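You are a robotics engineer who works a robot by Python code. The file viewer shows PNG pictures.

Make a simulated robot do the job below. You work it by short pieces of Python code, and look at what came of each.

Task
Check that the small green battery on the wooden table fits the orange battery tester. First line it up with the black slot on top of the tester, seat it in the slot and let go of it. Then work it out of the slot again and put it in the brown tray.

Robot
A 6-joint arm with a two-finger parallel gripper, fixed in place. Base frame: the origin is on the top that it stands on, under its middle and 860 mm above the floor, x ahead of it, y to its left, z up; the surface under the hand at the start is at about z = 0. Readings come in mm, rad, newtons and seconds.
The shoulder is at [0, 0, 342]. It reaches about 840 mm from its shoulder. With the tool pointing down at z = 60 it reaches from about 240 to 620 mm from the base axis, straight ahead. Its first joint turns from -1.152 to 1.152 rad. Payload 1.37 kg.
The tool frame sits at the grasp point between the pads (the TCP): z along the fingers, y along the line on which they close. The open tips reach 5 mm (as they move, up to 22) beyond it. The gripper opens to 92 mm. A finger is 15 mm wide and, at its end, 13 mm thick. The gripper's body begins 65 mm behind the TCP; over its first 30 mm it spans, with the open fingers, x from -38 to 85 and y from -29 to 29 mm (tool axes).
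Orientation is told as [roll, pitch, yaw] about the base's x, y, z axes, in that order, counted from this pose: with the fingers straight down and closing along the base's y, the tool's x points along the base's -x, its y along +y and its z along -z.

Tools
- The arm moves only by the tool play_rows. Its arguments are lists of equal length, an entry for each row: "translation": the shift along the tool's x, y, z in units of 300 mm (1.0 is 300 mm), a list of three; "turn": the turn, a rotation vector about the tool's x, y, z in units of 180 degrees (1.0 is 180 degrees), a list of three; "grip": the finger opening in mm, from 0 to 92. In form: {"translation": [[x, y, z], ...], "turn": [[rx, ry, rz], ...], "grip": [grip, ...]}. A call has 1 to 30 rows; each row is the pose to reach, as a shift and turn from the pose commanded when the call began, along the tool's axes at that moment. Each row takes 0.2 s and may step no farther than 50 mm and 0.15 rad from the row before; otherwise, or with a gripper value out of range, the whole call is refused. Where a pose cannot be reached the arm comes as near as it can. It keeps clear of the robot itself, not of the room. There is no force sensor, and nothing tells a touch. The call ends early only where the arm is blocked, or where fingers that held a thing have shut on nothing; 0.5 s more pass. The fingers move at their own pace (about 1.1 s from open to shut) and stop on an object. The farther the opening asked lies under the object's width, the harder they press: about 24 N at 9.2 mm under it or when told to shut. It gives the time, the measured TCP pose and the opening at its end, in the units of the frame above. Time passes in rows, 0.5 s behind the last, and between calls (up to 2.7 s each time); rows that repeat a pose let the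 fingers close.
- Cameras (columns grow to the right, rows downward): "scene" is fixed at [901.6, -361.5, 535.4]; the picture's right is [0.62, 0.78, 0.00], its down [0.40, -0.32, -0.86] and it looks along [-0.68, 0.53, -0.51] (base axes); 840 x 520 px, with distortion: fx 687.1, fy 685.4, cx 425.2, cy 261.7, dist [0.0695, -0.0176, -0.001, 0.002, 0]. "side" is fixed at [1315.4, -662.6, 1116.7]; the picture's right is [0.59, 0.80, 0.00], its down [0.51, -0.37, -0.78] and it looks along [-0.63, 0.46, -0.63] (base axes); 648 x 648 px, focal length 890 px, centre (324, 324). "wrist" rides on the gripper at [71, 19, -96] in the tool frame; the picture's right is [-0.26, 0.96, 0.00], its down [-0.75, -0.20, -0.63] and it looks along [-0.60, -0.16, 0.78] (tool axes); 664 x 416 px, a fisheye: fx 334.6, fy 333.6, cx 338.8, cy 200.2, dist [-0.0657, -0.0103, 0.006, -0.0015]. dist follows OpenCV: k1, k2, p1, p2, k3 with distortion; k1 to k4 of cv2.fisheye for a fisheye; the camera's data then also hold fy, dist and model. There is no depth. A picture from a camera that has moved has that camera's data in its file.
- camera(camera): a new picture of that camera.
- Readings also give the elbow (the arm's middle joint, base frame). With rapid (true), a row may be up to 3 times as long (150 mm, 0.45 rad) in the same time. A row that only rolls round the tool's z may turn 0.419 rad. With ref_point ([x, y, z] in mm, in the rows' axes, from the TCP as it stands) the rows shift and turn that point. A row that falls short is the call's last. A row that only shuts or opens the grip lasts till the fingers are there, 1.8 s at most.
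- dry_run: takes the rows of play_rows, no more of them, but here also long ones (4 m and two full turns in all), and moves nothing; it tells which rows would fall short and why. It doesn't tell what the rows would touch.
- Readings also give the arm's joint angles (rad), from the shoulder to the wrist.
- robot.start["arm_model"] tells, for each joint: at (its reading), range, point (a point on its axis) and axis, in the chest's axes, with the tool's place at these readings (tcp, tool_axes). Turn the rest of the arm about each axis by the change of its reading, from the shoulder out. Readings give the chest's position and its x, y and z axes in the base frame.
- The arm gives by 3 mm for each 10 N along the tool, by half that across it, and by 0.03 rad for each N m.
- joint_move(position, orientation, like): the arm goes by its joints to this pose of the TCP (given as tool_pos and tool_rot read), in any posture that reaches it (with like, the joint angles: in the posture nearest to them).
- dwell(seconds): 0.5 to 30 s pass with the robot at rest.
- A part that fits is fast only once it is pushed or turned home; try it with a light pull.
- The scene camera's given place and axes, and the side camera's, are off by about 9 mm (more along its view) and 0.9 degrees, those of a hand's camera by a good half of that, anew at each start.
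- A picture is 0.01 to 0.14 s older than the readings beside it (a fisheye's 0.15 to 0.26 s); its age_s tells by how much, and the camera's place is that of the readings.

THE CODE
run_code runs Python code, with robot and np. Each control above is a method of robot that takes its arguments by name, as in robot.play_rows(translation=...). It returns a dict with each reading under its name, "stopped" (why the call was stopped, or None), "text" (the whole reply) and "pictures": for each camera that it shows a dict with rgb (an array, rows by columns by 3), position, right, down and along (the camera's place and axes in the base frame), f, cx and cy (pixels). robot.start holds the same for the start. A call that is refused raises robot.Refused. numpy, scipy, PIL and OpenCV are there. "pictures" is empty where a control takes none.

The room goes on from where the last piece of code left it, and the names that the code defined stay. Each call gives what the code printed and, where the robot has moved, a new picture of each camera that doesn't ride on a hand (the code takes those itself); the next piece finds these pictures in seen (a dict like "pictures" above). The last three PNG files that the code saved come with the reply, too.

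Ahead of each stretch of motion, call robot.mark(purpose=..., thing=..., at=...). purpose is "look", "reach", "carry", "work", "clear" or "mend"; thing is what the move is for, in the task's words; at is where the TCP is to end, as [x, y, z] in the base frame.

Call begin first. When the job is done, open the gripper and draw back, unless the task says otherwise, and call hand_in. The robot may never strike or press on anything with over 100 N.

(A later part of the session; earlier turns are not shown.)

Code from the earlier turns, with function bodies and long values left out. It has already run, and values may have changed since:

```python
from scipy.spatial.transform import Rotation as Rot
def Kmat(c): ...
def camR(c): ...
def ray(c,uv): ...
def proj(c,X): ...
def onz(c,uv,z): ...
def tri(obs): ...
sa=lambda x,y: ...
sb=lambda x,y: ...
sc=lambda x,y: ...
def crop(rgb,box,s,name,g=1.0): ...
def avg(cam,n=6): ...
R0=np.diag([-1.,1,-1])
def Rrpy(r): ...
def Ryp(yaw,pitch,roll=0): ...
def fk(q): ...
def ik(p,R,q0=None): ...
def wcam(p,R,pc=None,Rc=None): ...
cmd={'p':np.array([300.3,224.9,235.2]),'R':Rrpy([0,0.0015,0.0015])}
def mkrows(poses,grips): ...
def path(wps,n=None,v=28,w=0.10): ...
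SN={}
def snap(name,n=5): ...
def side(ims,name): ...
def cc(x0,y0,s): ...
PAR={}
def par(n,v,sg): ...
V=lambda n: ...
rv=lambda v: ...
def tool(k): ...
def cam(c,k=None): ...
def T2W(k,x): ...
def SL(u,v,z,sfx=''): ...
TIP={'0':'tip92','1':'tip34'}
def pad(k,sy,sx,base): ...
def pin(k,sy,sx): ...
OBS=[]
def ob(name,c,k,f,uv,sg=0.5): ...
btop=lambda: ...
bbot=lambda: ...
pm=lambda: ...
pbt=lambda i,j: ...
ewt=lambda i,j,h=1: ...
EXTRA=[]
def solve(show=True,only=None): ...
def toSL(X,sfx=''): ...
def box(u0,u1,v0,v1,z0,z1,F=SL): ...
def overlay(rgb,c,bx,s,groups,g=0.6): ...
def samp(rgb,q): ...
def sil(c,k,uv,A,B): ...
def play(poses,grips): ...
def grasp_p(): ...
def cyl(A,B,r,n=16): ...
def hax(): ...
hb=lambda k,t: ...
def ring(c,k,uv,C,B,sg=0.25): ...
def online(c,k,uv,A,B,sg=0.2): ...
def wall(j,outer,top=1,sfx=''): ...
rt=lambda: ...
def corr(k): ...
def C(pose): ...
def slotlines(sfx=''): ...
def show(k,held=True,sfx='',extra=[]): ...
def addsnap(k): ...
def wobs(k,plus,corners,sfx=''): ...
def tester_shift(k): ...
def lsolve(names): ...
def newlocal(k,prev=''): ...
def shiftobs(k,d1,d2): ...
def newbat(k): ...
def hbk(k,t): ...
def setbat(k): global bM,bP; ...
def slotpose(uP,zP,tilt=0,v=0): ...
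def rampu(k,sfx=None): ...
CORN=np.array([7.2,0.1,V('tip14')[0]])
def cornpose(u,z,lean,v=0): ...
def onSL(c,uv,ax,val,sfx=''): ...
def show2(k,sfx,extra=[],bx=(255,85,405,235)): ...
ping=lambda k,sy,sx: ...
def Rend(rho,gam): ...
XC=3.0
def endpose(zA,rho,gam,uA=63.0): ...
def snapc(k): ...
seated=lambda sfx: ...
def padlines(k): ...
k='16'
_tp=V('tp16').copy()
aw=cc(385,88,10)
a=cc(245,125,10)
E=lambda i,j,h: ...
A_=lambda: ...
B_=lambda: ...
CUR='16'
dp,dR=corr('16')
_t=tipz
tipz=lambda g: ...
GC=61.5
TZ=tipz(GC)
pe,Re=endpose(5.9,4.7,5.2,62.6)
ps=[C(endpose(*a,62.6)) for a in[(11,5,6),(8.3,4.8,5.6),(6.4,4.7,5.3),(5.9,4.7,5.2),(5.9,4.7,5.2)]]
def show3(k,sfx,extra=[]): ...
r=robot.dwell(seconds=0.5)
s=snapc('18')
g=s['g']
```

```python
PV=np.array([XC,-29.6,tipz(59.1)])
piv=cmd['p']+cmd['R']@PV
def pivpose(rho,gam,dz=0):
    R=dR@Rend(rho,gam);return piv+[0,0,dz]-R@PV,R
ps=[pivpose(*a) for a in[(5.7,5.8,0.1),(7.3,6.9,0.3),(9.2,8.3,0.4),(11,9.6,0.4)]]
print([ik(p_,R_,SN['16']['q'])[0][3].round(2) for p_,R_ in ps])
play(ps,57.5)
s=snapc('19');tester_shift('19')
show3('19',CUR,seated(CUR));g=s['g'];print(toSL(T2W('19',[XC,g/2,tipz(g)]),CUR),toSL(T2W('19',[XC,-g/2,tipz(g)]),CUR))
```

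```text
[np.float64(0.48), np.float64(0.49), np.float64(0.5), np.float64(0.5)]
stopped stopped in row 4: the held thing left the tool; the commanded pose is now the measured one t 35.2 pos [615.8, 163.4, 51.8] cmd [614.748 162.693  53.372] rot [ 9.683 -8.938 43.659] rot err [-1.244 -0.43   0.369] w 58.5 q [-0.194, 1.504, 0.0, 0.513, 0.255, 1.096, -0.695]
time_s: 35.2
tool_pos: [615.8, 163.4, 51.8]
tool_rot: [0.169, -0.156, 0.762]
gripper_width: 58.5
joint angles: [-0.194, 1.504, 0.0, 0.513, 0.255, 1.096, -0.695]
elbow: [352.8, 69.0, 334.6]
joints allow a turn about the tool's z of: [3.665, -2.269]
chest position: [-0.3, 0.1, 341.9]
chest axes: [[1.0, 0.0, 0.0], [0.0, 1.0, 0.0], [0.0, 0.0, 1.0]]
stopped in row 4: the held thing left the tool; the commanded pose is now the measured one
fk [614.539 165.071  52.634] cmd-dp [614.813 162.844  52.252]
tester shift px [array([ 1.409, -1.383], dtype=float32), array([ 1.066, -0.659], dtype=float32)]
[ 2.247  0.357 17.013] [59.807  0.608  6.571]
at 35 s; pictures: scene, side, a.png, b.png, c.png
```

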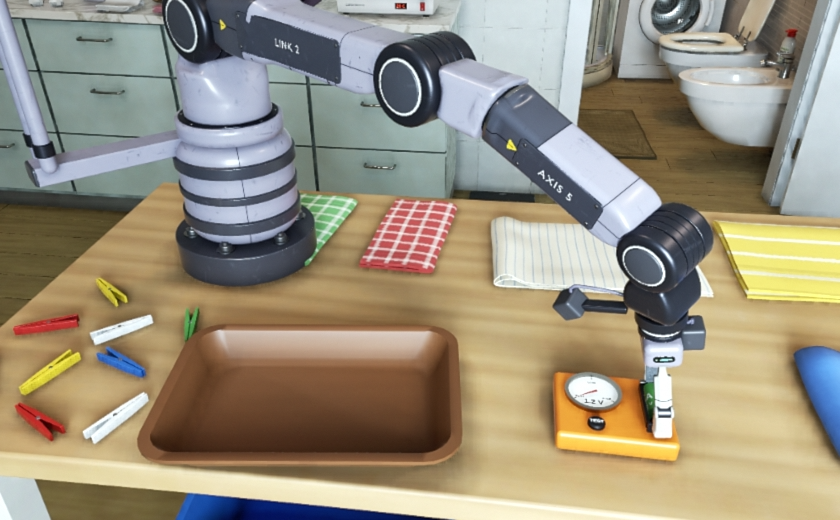

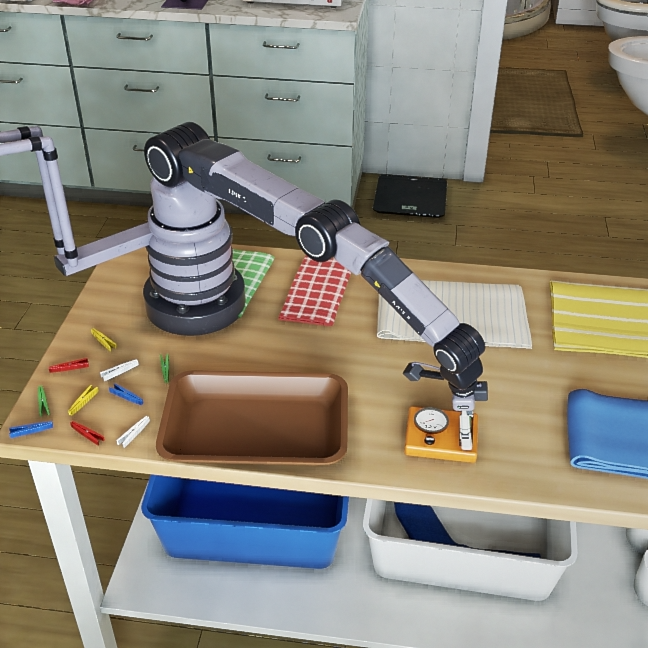

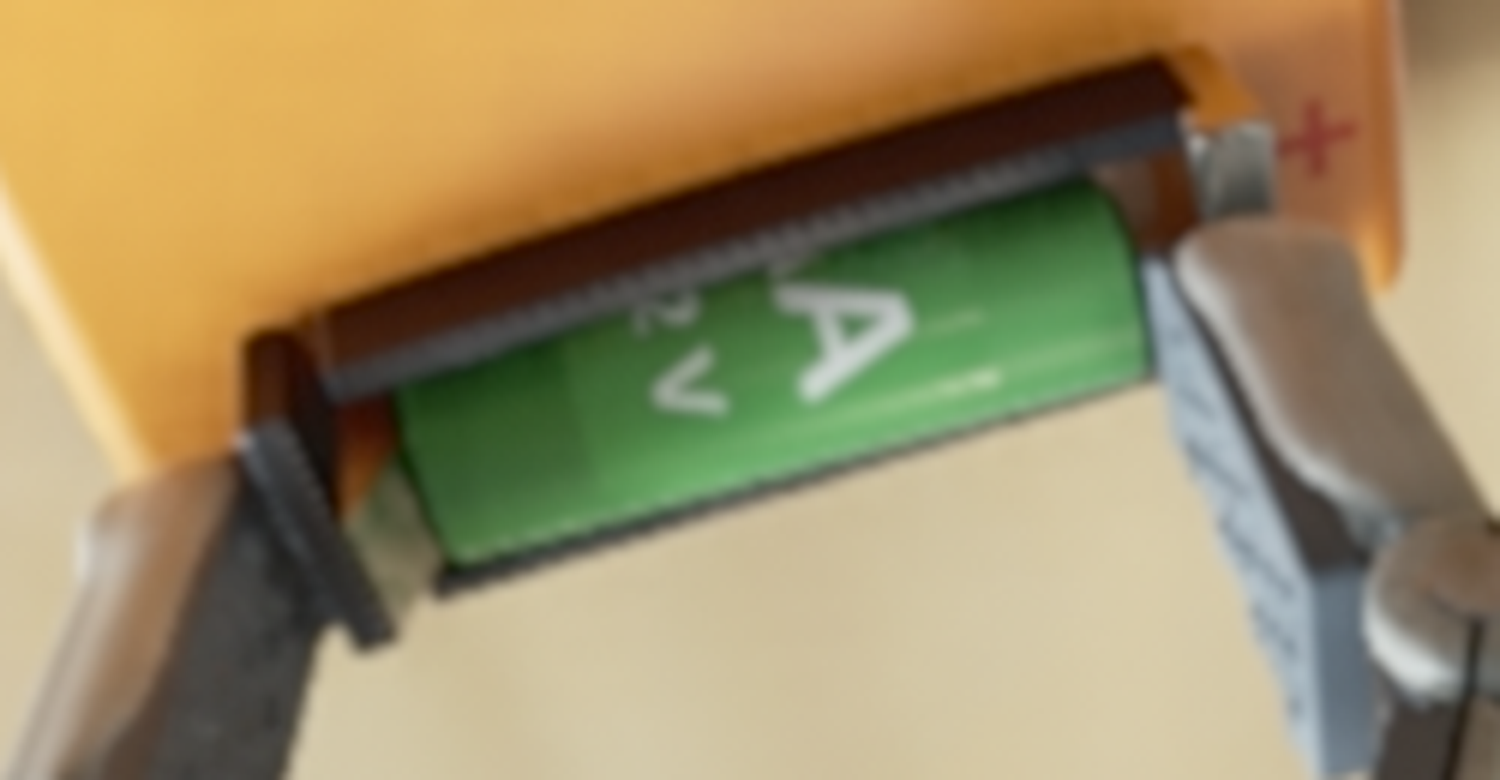

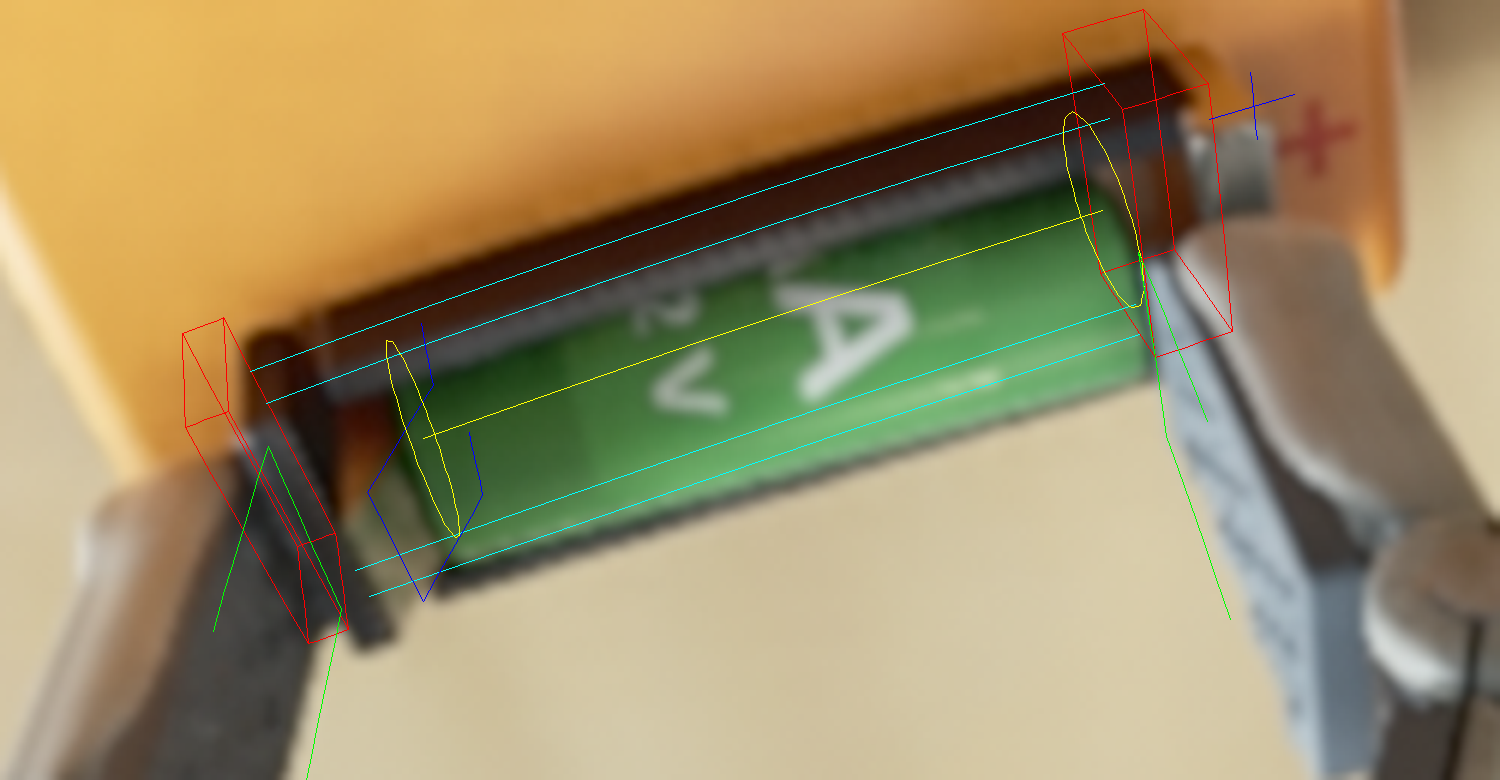

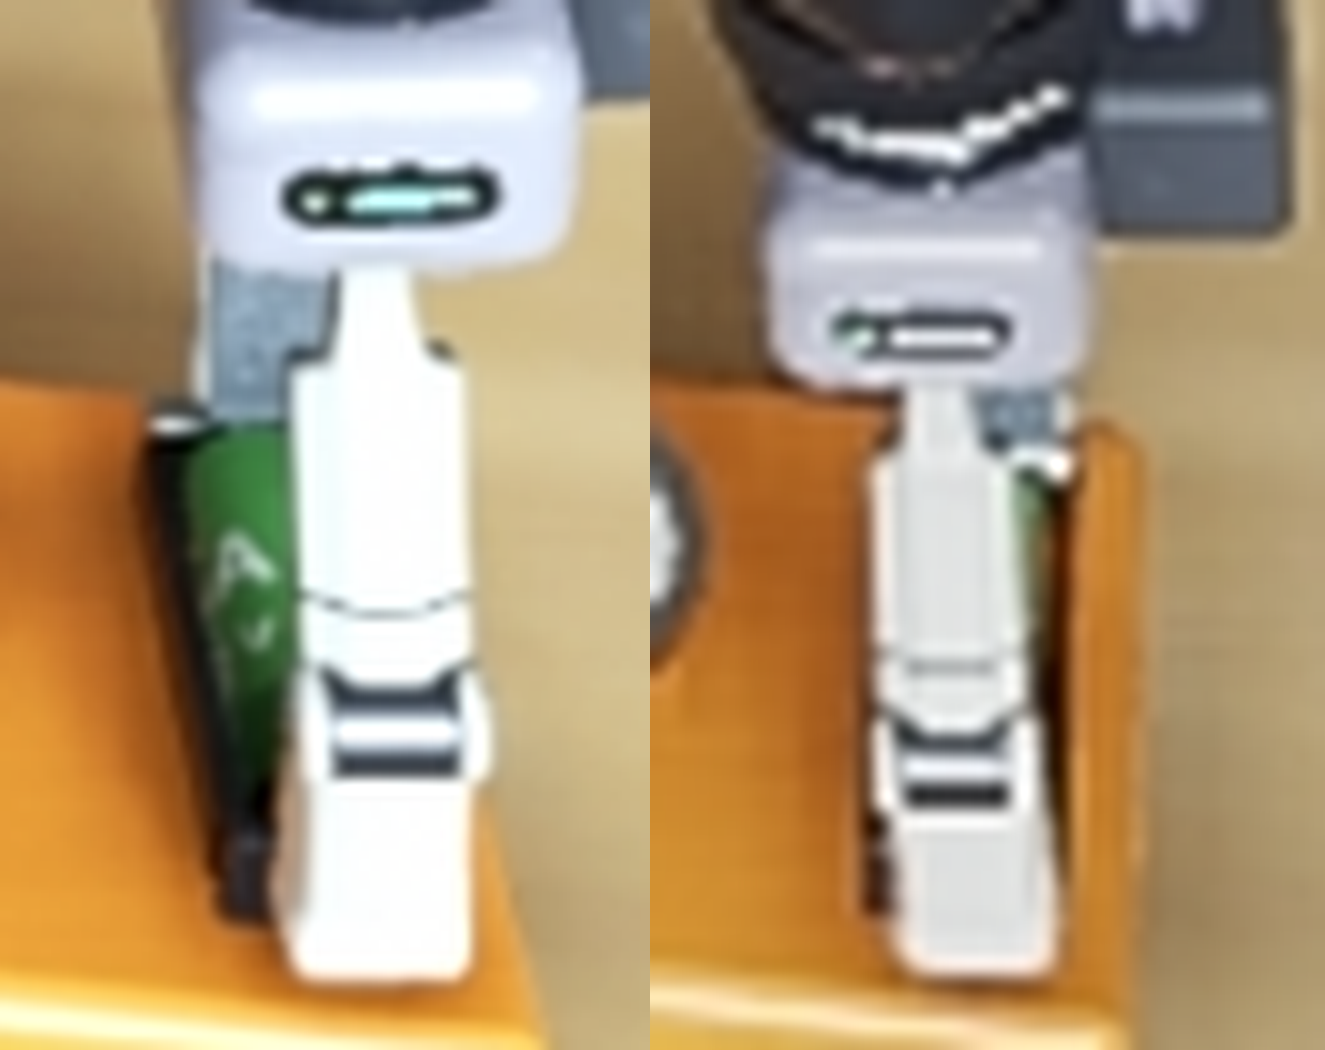

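```python
def resync():
    global dp,dR
    r=cmd['r'];pf,Rf=fk(r['joint angles']);Rf=Rot.from_matrix(Rf).as_matrix()
    cmd['p']=0.7*(pf+[0,-0.3,0.1])+0.3*np.array(r['tool_pos']);cmd['R']=Rot.from_matrix([Rf,Rrpy(r['tool_rot'])]).mean().as_matrix()
    dp=np.zeros(3);dR=np.eye(3)
def angs(R): return Rot.from_matrix(R@R0).as_euler('ZXY',degrees=True)
resync();y_,r_,g_=angs(cmd['R']);print(y_,r_,g_,angs(Rot.from_matrix(fk(s['q'])[1]).as_matrix()))
SY=y_-90
piv=cmd['p']+cmd['R']@PV
ps=[pivpose(r_+(17-r_)*t,-g_+(14.2+g_)*t,0.3*t) for t in(0.2,0.48,0.78,1)]
print([ik(p_,R_,SN['16']['q'])[0][3].round(2) for p_,R_ in ps])
r=play(ps,57.5)
if r['stopped']: resync()
s=snapc('20');tester_shift('20')
show3('20',CUR,seated(CUR));g=s['g'];print(toSL(T2W('20',[XC,g/2,tipz(g)]),CUR),toSL(T2W('20',[XC,-g/2,tipz(g)]),CUR))
```

```text
45.17654996682667 9.529053772364565 -9.125593244356423 [45.175  9.494 -9.186]
[np.float64(0.5), np.float64(0.49), np.float64(0.49), np.float64(0.48)]
stopped None t 36.2 pos [614.8, 162.3, 55.9] cmd [615.985 161.28   56.001] rot [ 17.475 -13.579  41.081] rot err [-0.013 -0.027  0.129] w 58.5 q [-0.141, 1.52, 0.0, 0.496, 0.426, 1.136, -0.796]
fk [615.096 160.719  56.234] cmd-dp [615.985 161.28   56.001]
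tester shift px [array([ 1.405, -1.562], dtype=float32), array([ 1.121, -0.546], dtype=float32)]
[ 4.684 -1.107 24.413] [60.63  -0.554  7.323]
at 36 s; pictures: scene, side, a.png, b.png, c.png
```

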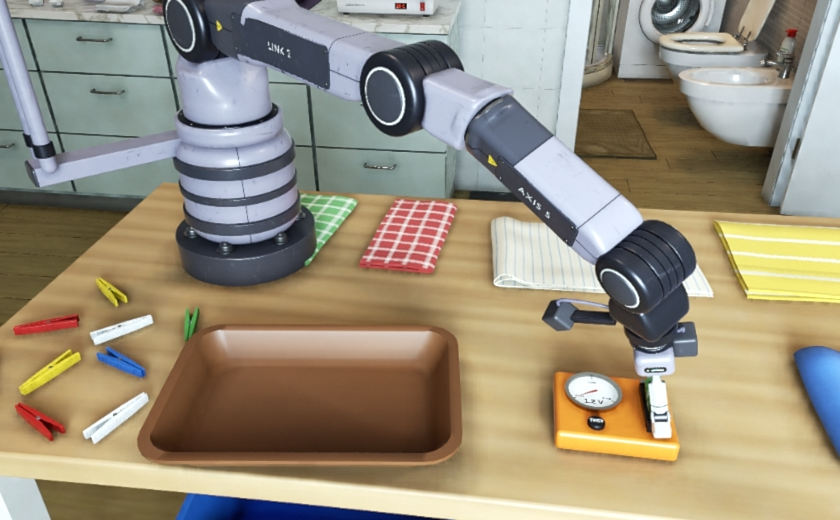

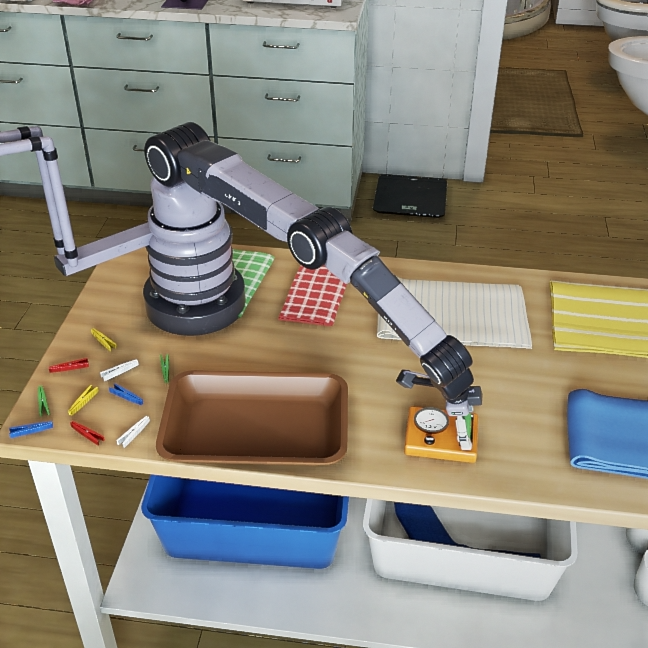

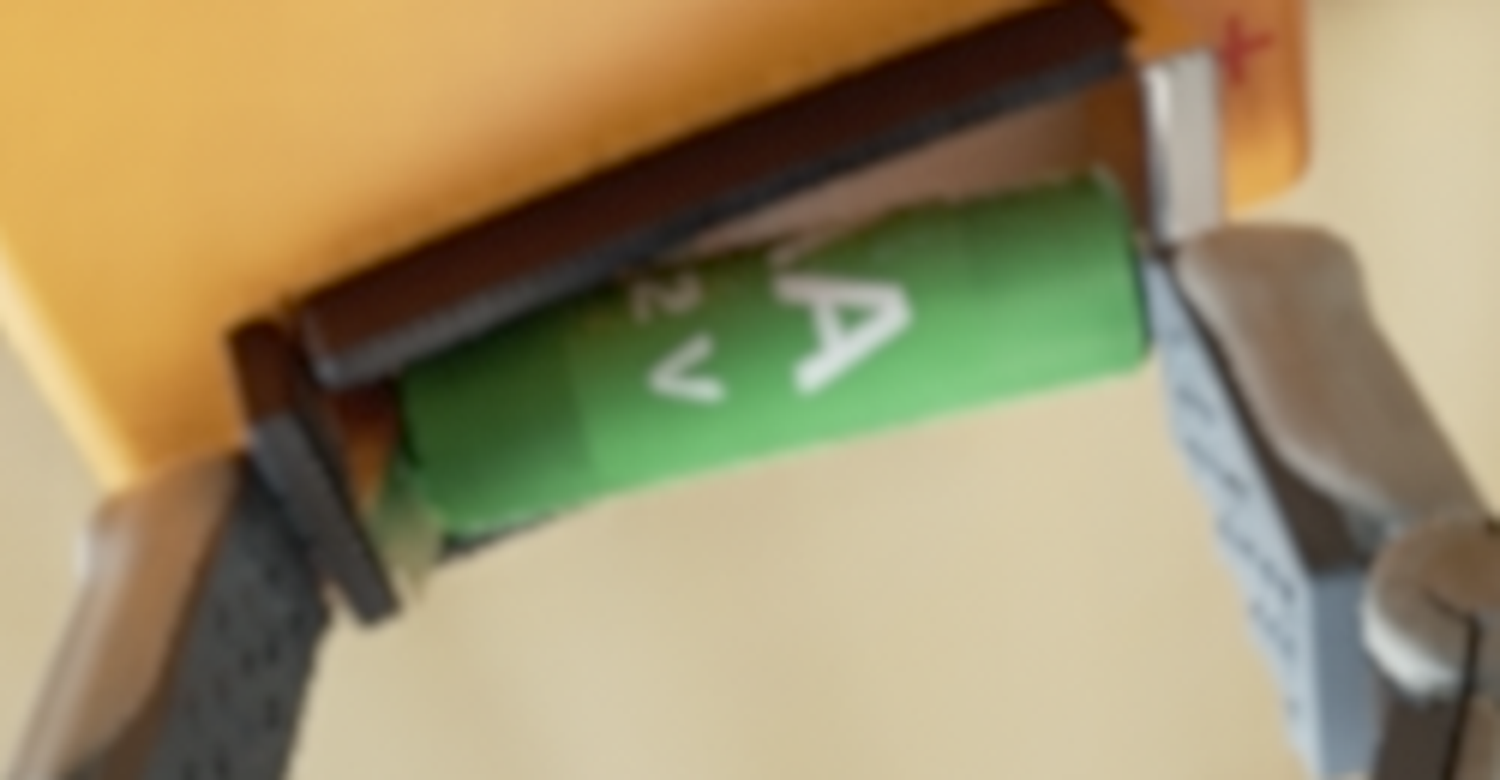

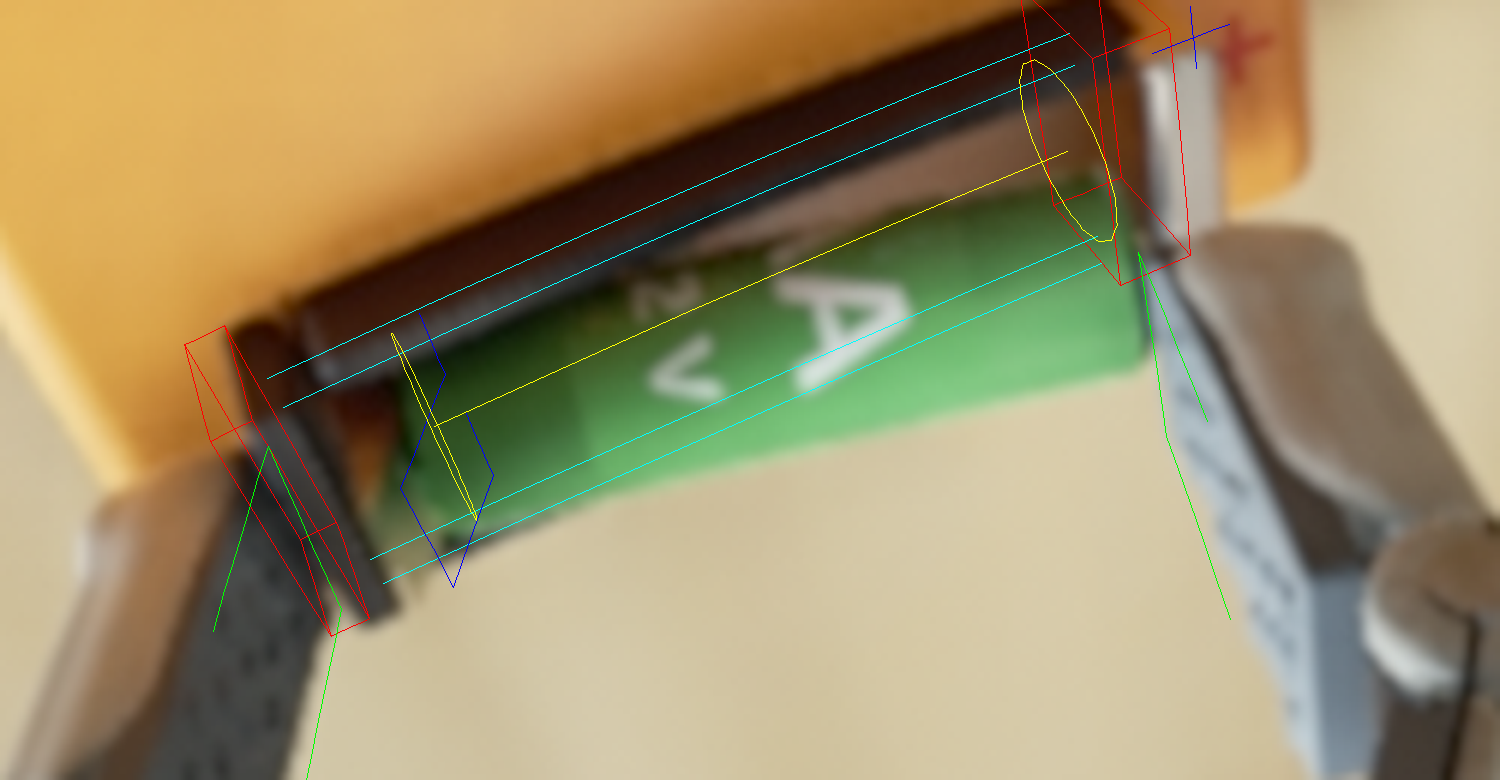

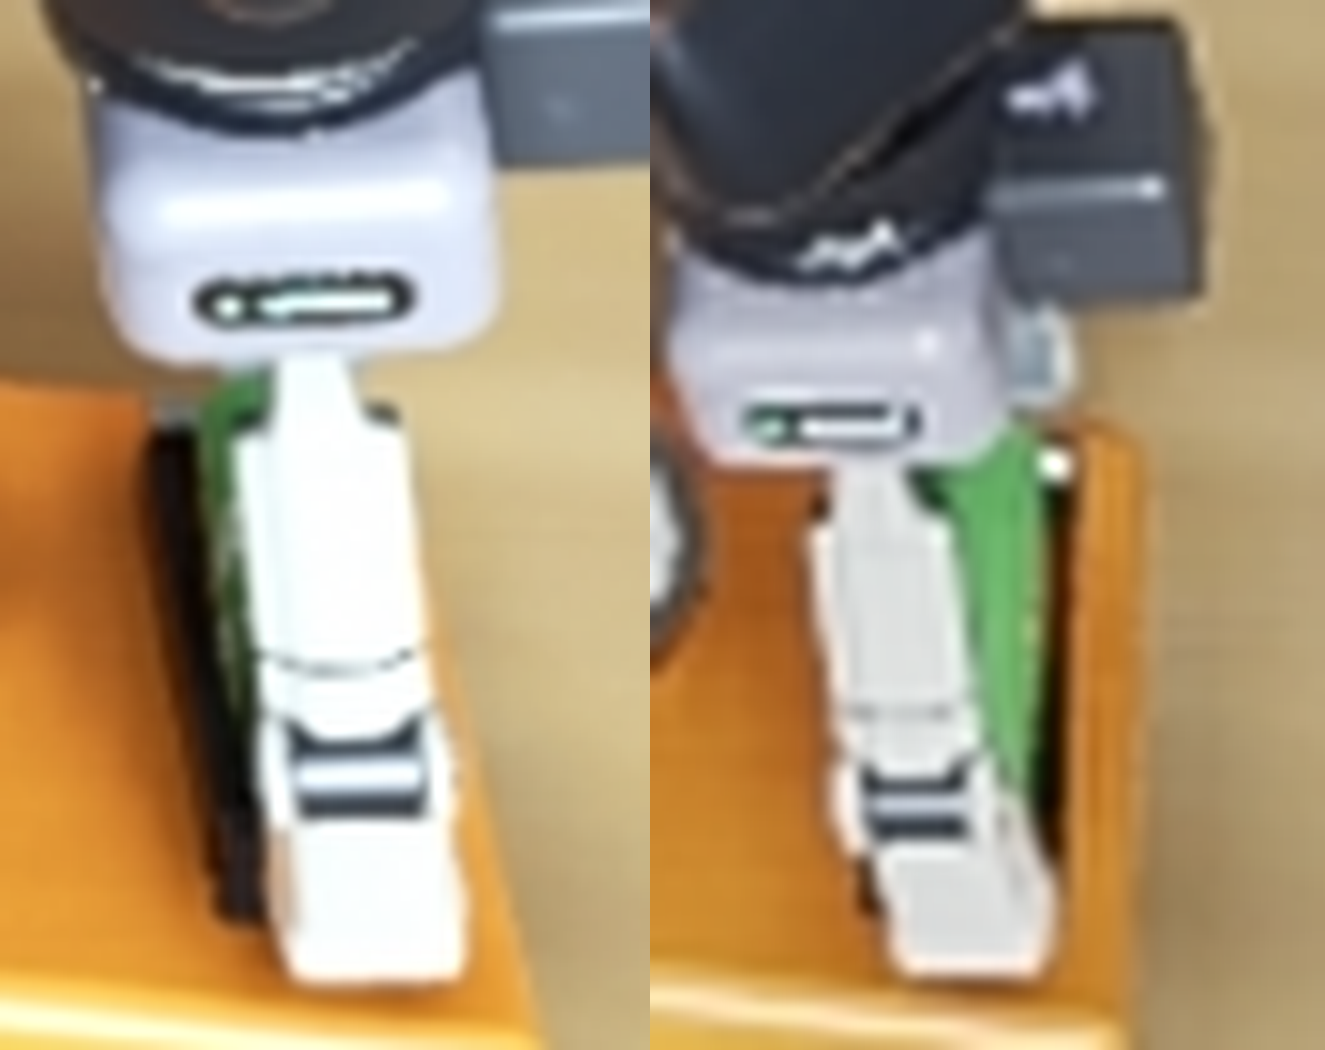

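```python
k='20';_tp=V('tp20').copy();newlocal(k,'16');par('tp20',_tp,0.5);shiftobs(k,[1.405,-1.45],[1.1,-0.65])
aw=cc(225,95,6)
wobs(k,(1237,47),[None,None,(1220,42),None,(1140,68),None],k)
E=lambda i,j,h:(lambda:SL(V('ew')[0]+i*V('ew')[1],j*V('ew')[2],h*V('ew')[3],k))
for f,u in [(E(1,-1,0),(223,332)),(E(0,-1,0),(268,314)),(E(1,-1,1),(246,433)),(E(1,1,1),(364,632)),(E(0,1,1),(404,612))]: ob('ew','W',k,f,aw(*u),0.6)
EXTRA.append(online('W',k,aw(700,128),*wall(-1,1,0,k)))
par('wP',[4,-0.5,20],[5,1,6]);par('wM',[53,-0.9,7.2],[5,0.5,3])
wP=lambda:SL(*V('wP'),k);wM=lambda:SL(*V('wM'),k)
for u in[(1060,184),(720,258),(1110,376),(620,496)]: EXTRA.append(sil('W',k,aw(*u),wP,wM))
a=cc(445,385,15)
for u in[(395,480),(385,720)]: EXTRA.append(sil('D',k,a(*u),wP,wM))
EXTRA.append(sil('S',k,cc(625,340,10)(197,450),wP,wM))
lsolve(['so'+k,'syaw'+k,'tp'+k,'tr'+k,'wP','wM'])
g=58.5;print(toSL(T2W(k,[XC,g/2,tipz(g)]),k),toSL(T2W(k,[XC,-g/2,tipz(g)]),k),corr(k)[0])
```

```text
so20 [589.444 190.852  24.9  ] +- [0.17  0.126 0.02 ]
syaw20 [-0.799] +- [0.003]
tp20 [ 0.855 -1.676 -0.604] +- [0.257 0.225 0.261]
tr20 [-0.004 -0.008  0.004] +- [0.004 0.005 0.003]
wP [ 3.877 -0.869 18.698] +- [4.893 0.326 1.393]
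wM [52.052 -0.327  6.644] +- [4.661 0.354 1.268]
res [ 1.5  0.5 -1.9 -0.3 -1.3  0.2 -0.9 -1.  -0.1 -0.5  0.7  1.  -0.4  0.8  1.9 -0.1  0.7 -0.3  0.4  0.4  0.3 -2.7 -1.3 -2.1 -0.8  0.2  0.7  1.1]
[ 7.259 -2.001 23.098] [63.335 -0.687  6.485] [0.331 0.656 0.705]
at 36 s; pictures: none, as the robot has not moved
```

```python
p0,Rr=cmd['p'].copy(),cmd['R'].copy()
r=play([(p0+Rr[:,2]*d,Rr) for d in(0.02,0.3,0.8,1.0,1.0)],[60.7,63.9,67.1,72,72])
if r['stopped']: resync()
s=snapc('21');tester_shift('21');CUR='20'
show3('21',CUR,[('yellow',cyl(SL(-0.7+1.3,-0.7,17.4,CUR),SL(47.7,-0.7,7,CUR),7.1))])
```

```text
stopped None t 37.6 pos [614.3, 160.9, 54.5] cmd [615.957 161.654  55.074] rot [ 17.475 -13.694  40.852] rot err [ 0.062 -0.113 -0.1  ] w 71.6 q [-0.141, 1.518, 0.0, 0.501, 0.428, 1.129, -0.794]
fk [615.679 160.883  56.209] cmd-dp [615.957 161.654  55.074]
tester shift px [array([ 1.76, -0.42], dtype=float32), array([1.399, 1.863], dtype=float32)]
at 38 s; pictures: scene, side, a.png, b.png, c.png
```

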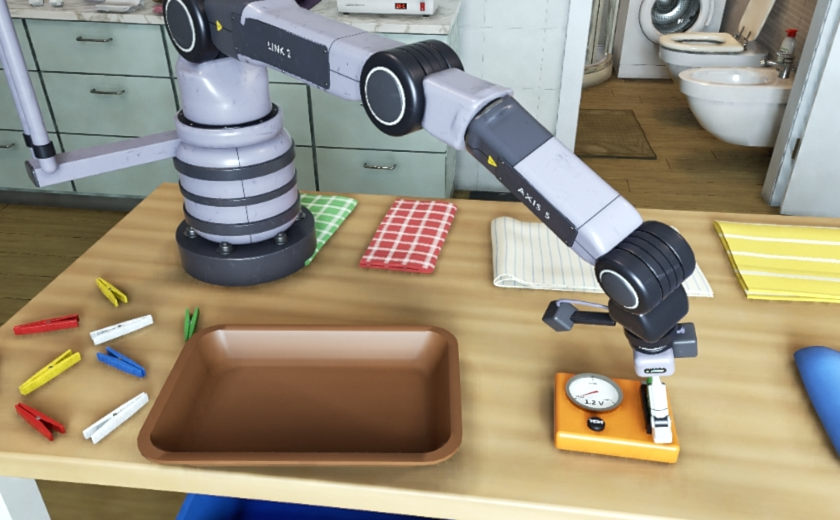

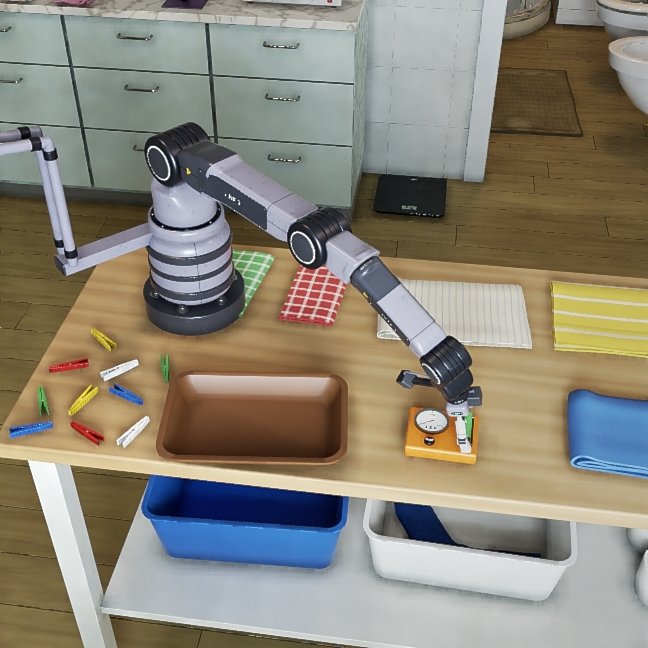

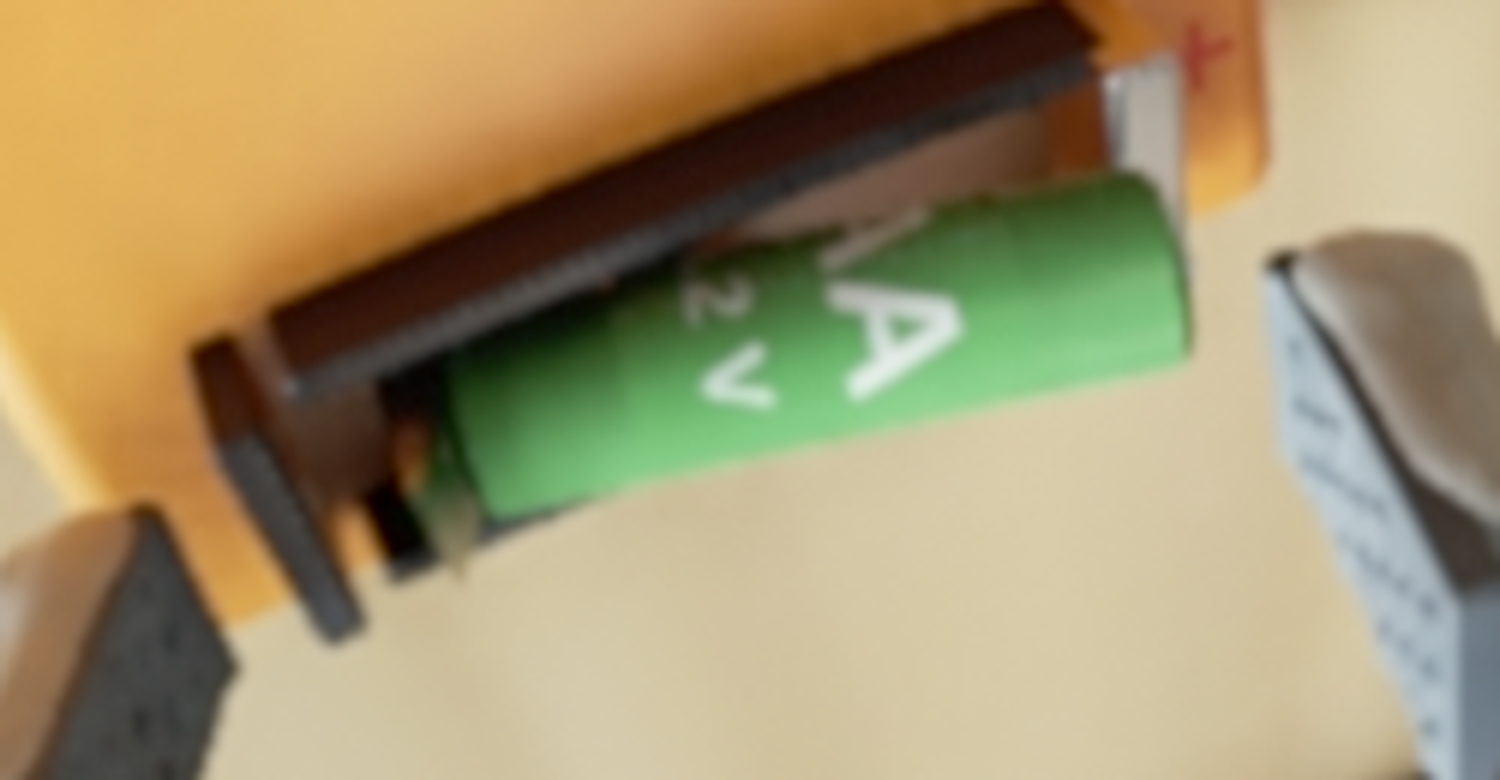

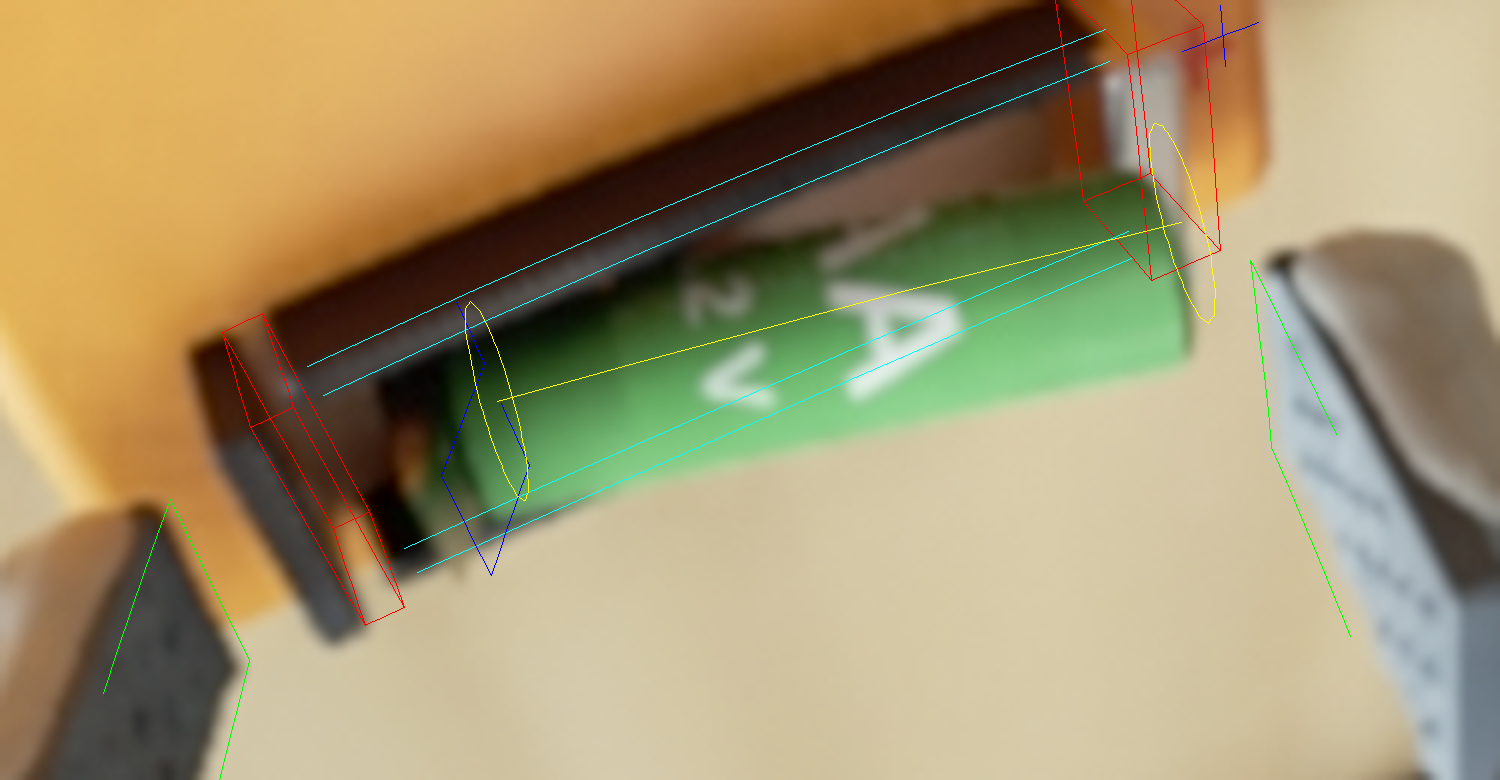

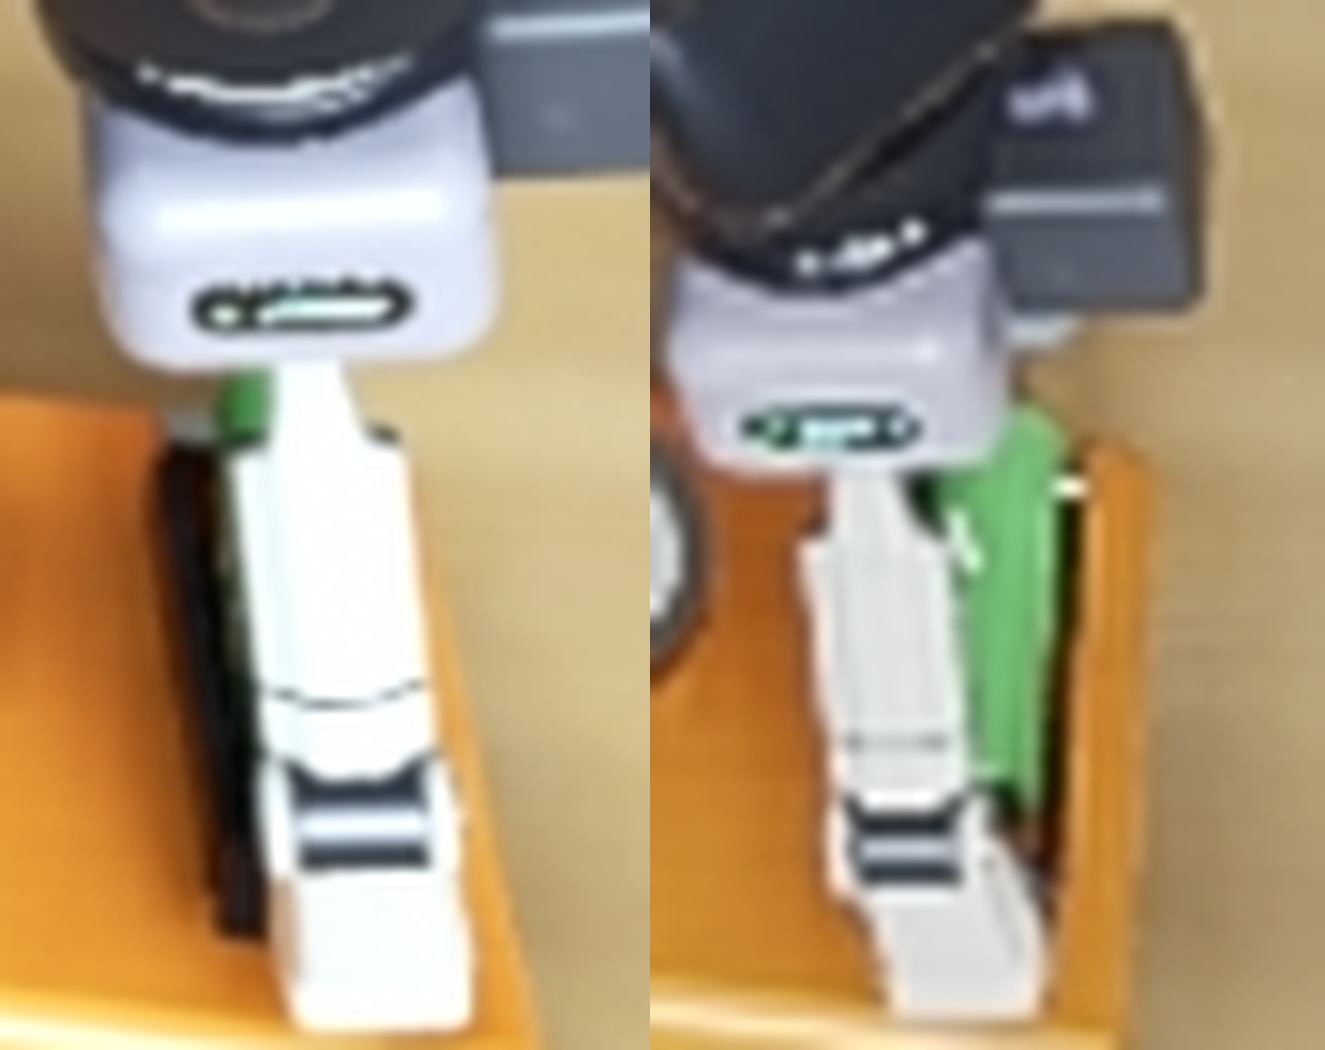

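```python
k='21';_tp=V('tp21').copy();newlocal(k,'20');par('tp21',_tp,0.6);shiftobs(k,[1.76,-0.42],[1.3,1.1]);OBS[1]=OBS[1][:5]+(0.6,)
wobs(k,(1197,54),[None,None,(1180,50),None,(1101,76),None],k)
E=lambda i,j,h:(lambda:SL(V('ew')[0]+i*V('ew')[1],j*V('ew')[2],h*V('ew')[3],k))
for f,u in [(E(1,-1,0),(185,350)),(E(0,-1,0),(230,332)),(E(1,1,1),(333,650)),(E(0,1,1),(370,630))]: ob('ew','W',k,f,aw(*u),0.6)
lsolve(['so'+k,'syaw'+k,'tp'+k,'tr'+k]);print(corr(k)[0])
CUR='21';SY=np.degrees(V('syaw21')[0]);dp=np.array([0.3,0.6,0.3]);dR=np.eye(3)
pg2,Rg2=C(cornpose(5.5,9.6,0,0.3))
p0,R0_=cmd['p'].copy(),cmd['R'].copy();rvv=Rot.from_matrix(R0_.T@Rg2).as_rotvec()
tt=[0.01,0.06,0.14,0.225,0.31,0.395,0.48,0.565,0.65,0.735,0.82,0.90,0.965,1,1,1,1]
zz=[61,67,72,75,77,78,78,78,78,77.5,76.5,74.5,71,66,61,57.6,pg2[2]]
gr=[72]*4+[66,60,54,48,42,36,30]+[26]*4+[22,22]
ps=[]
for t,z,g in zip(tt,zz,gr):
    p_=p0+(pg2-p0)*min(1,t*1.15);p_[2]=z;R_=R0_@rv(rvv*t);ps.append((p_,R_))
    print(toSL(p_-dp+R_@[0,g/2,tipz(g)],CUR),toSL(p_-dp+R_@[0,-g/2,tipz(g)],CUR),ik(p_,R_,s['q'])[0][3].round(2))
print(np.linalg.norm(rvv)*0.085,robot.dry_run(**mkrows(ps,gr))['text'])
```

```text
so21 [591.326 189.633  24.901] +- [0.304 0.155 0.02 ]
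syaw21 [-0.809] +- [0.004]
tp21 [ 1.13  -0.003  1.188] +- [0.306 0.289 0.253]
tr21 [ 0.001  0.001 -0.   ] +- [0.003 0.003 0.003]
res [ 0.   0.2 -0.5 -0.2  0.5  0.7 -0.8 -0.9 -0.3 -0.1  0.9  0.6 -0.3  0.3 -0.4 -1.2  0.1 -0.5]
[ 0.527  0.756 -0.613]
[-0.728  0.468 34.987] [68.131  1.145 13.962] 0.51
[-1.841  3.49  40.819] [66.895 -1.573 19.992] 0.58
[-3.164  8.242 45.426] [64.459 -5.925 25.165] 0.66
[-3.966 13.106 47.847] [ 61.258 -10.478  28.517] 0.72
[-1.922 16.759 46.533] [ 54.559 -13.095  29.96 ] 0.76
[ 0.441 19.235 44.487] [ 47.827 -14.893  30.709] 0.79
[ 2.892 20.558 41.71 ] [ 41.184 -15.882  30.673] 0.8
[ 5.217 20.79  39.205] [ 34.75  -16.095  30.763] 0.8
[ 7.227 20.018 37.009] [ 28.646 -15.595  30.934] 0.78
[ 8.751 18.36  34.654] [ 22.976 -14.467  30.65 ] 0.76
[ 9.644 15.964 32.093] [ 17.832 -12.806  29.806] 0.72
[10.55  13.903 29.105] [ 14.532 -11.766  28.   ] 0.67
[11.96  13.486 25.229] [ 13.359 -12.473  24.843] 0.6
[12.7   13.2   20.034] [ 12.7   -12.8    20.034] 0.55
[12.7   13.2   15.034] [ 12.7   -12.8    15.034] 0.54
[12.7  11.2  11.35] [ 12.7  -10.8   11.35] 0.53
[12.7   11.2    9.922] [ 12.7   -10.8     9.922] 0.53
0.1357396044202744 every row is in reach
at 38 s; pictures: scene, side
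```

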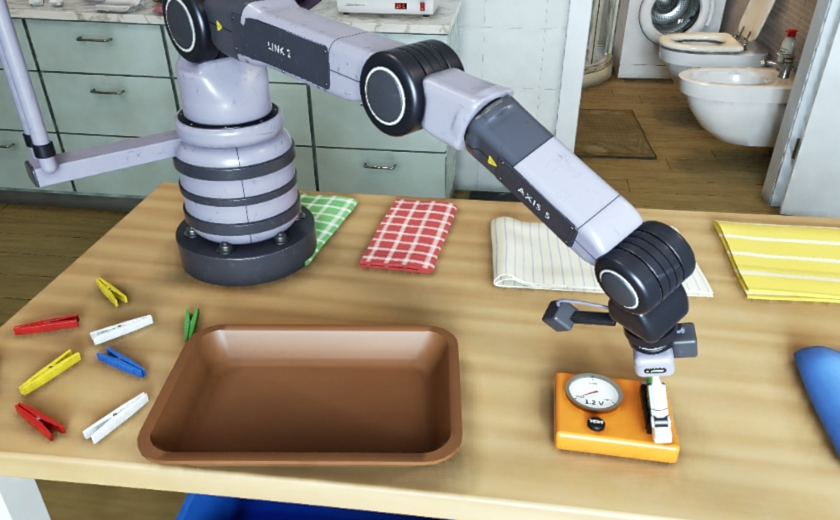

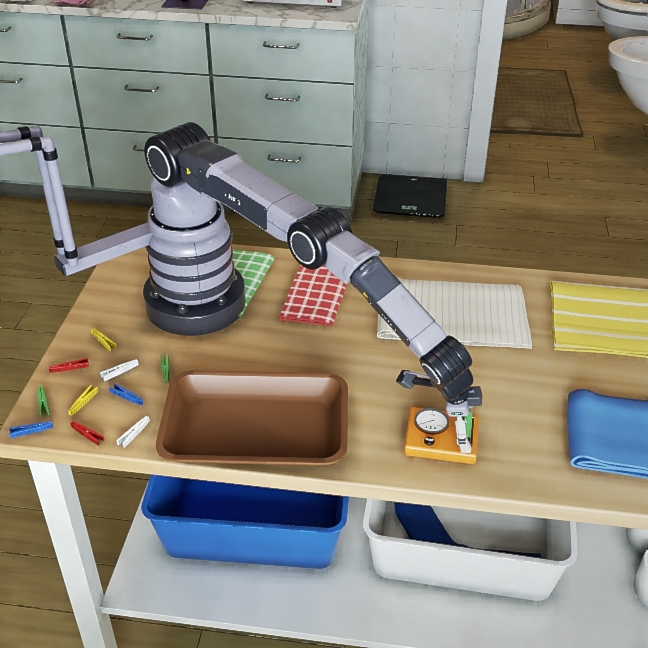

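```python
gr=[72]*4+[66,60,54,48,42,36,30]+[25]*6
robot.mark(purpose='reach',thing='small green battery',at=(pg2-dp).round(1).tolist())
r=play(ps,gr)
if r['stopped']: resync()
s=snapc('22');tester_shift('22')
rest=lambda sfx:[('yellow',cyl(SL(0.6,0.3,17.4,sfx),SL(47.7,0.3,7,sfx),7.1))]
show2('22',CUR,rest(CUR)+padlines('22'));print(toSL(T2W('22',CORN),CUR))
```

```text
stopped None t 41.4 pos [600.0, 180.8, 54.5] cmd [600.538 181.183  56.172] rot [  0.172   0.    -46.41 ] rot err [ 0.119 -0.124 -0.067] w 24.7 q [-0.291, 1.47, 0.0, 0.564, 0.0, 1.107, 1.101]
fk [599.046 179.443  55.226] cmd-dp [600.238 180.583  55.872]
tester shift px [array([ 1.783, -0.476], dtype=float32), array([0.839, 0.902], dtype=float32)]
[ 5.79  -1.589  9.054]
at 41 s; pictures: scene, side, a.png, b.png
```

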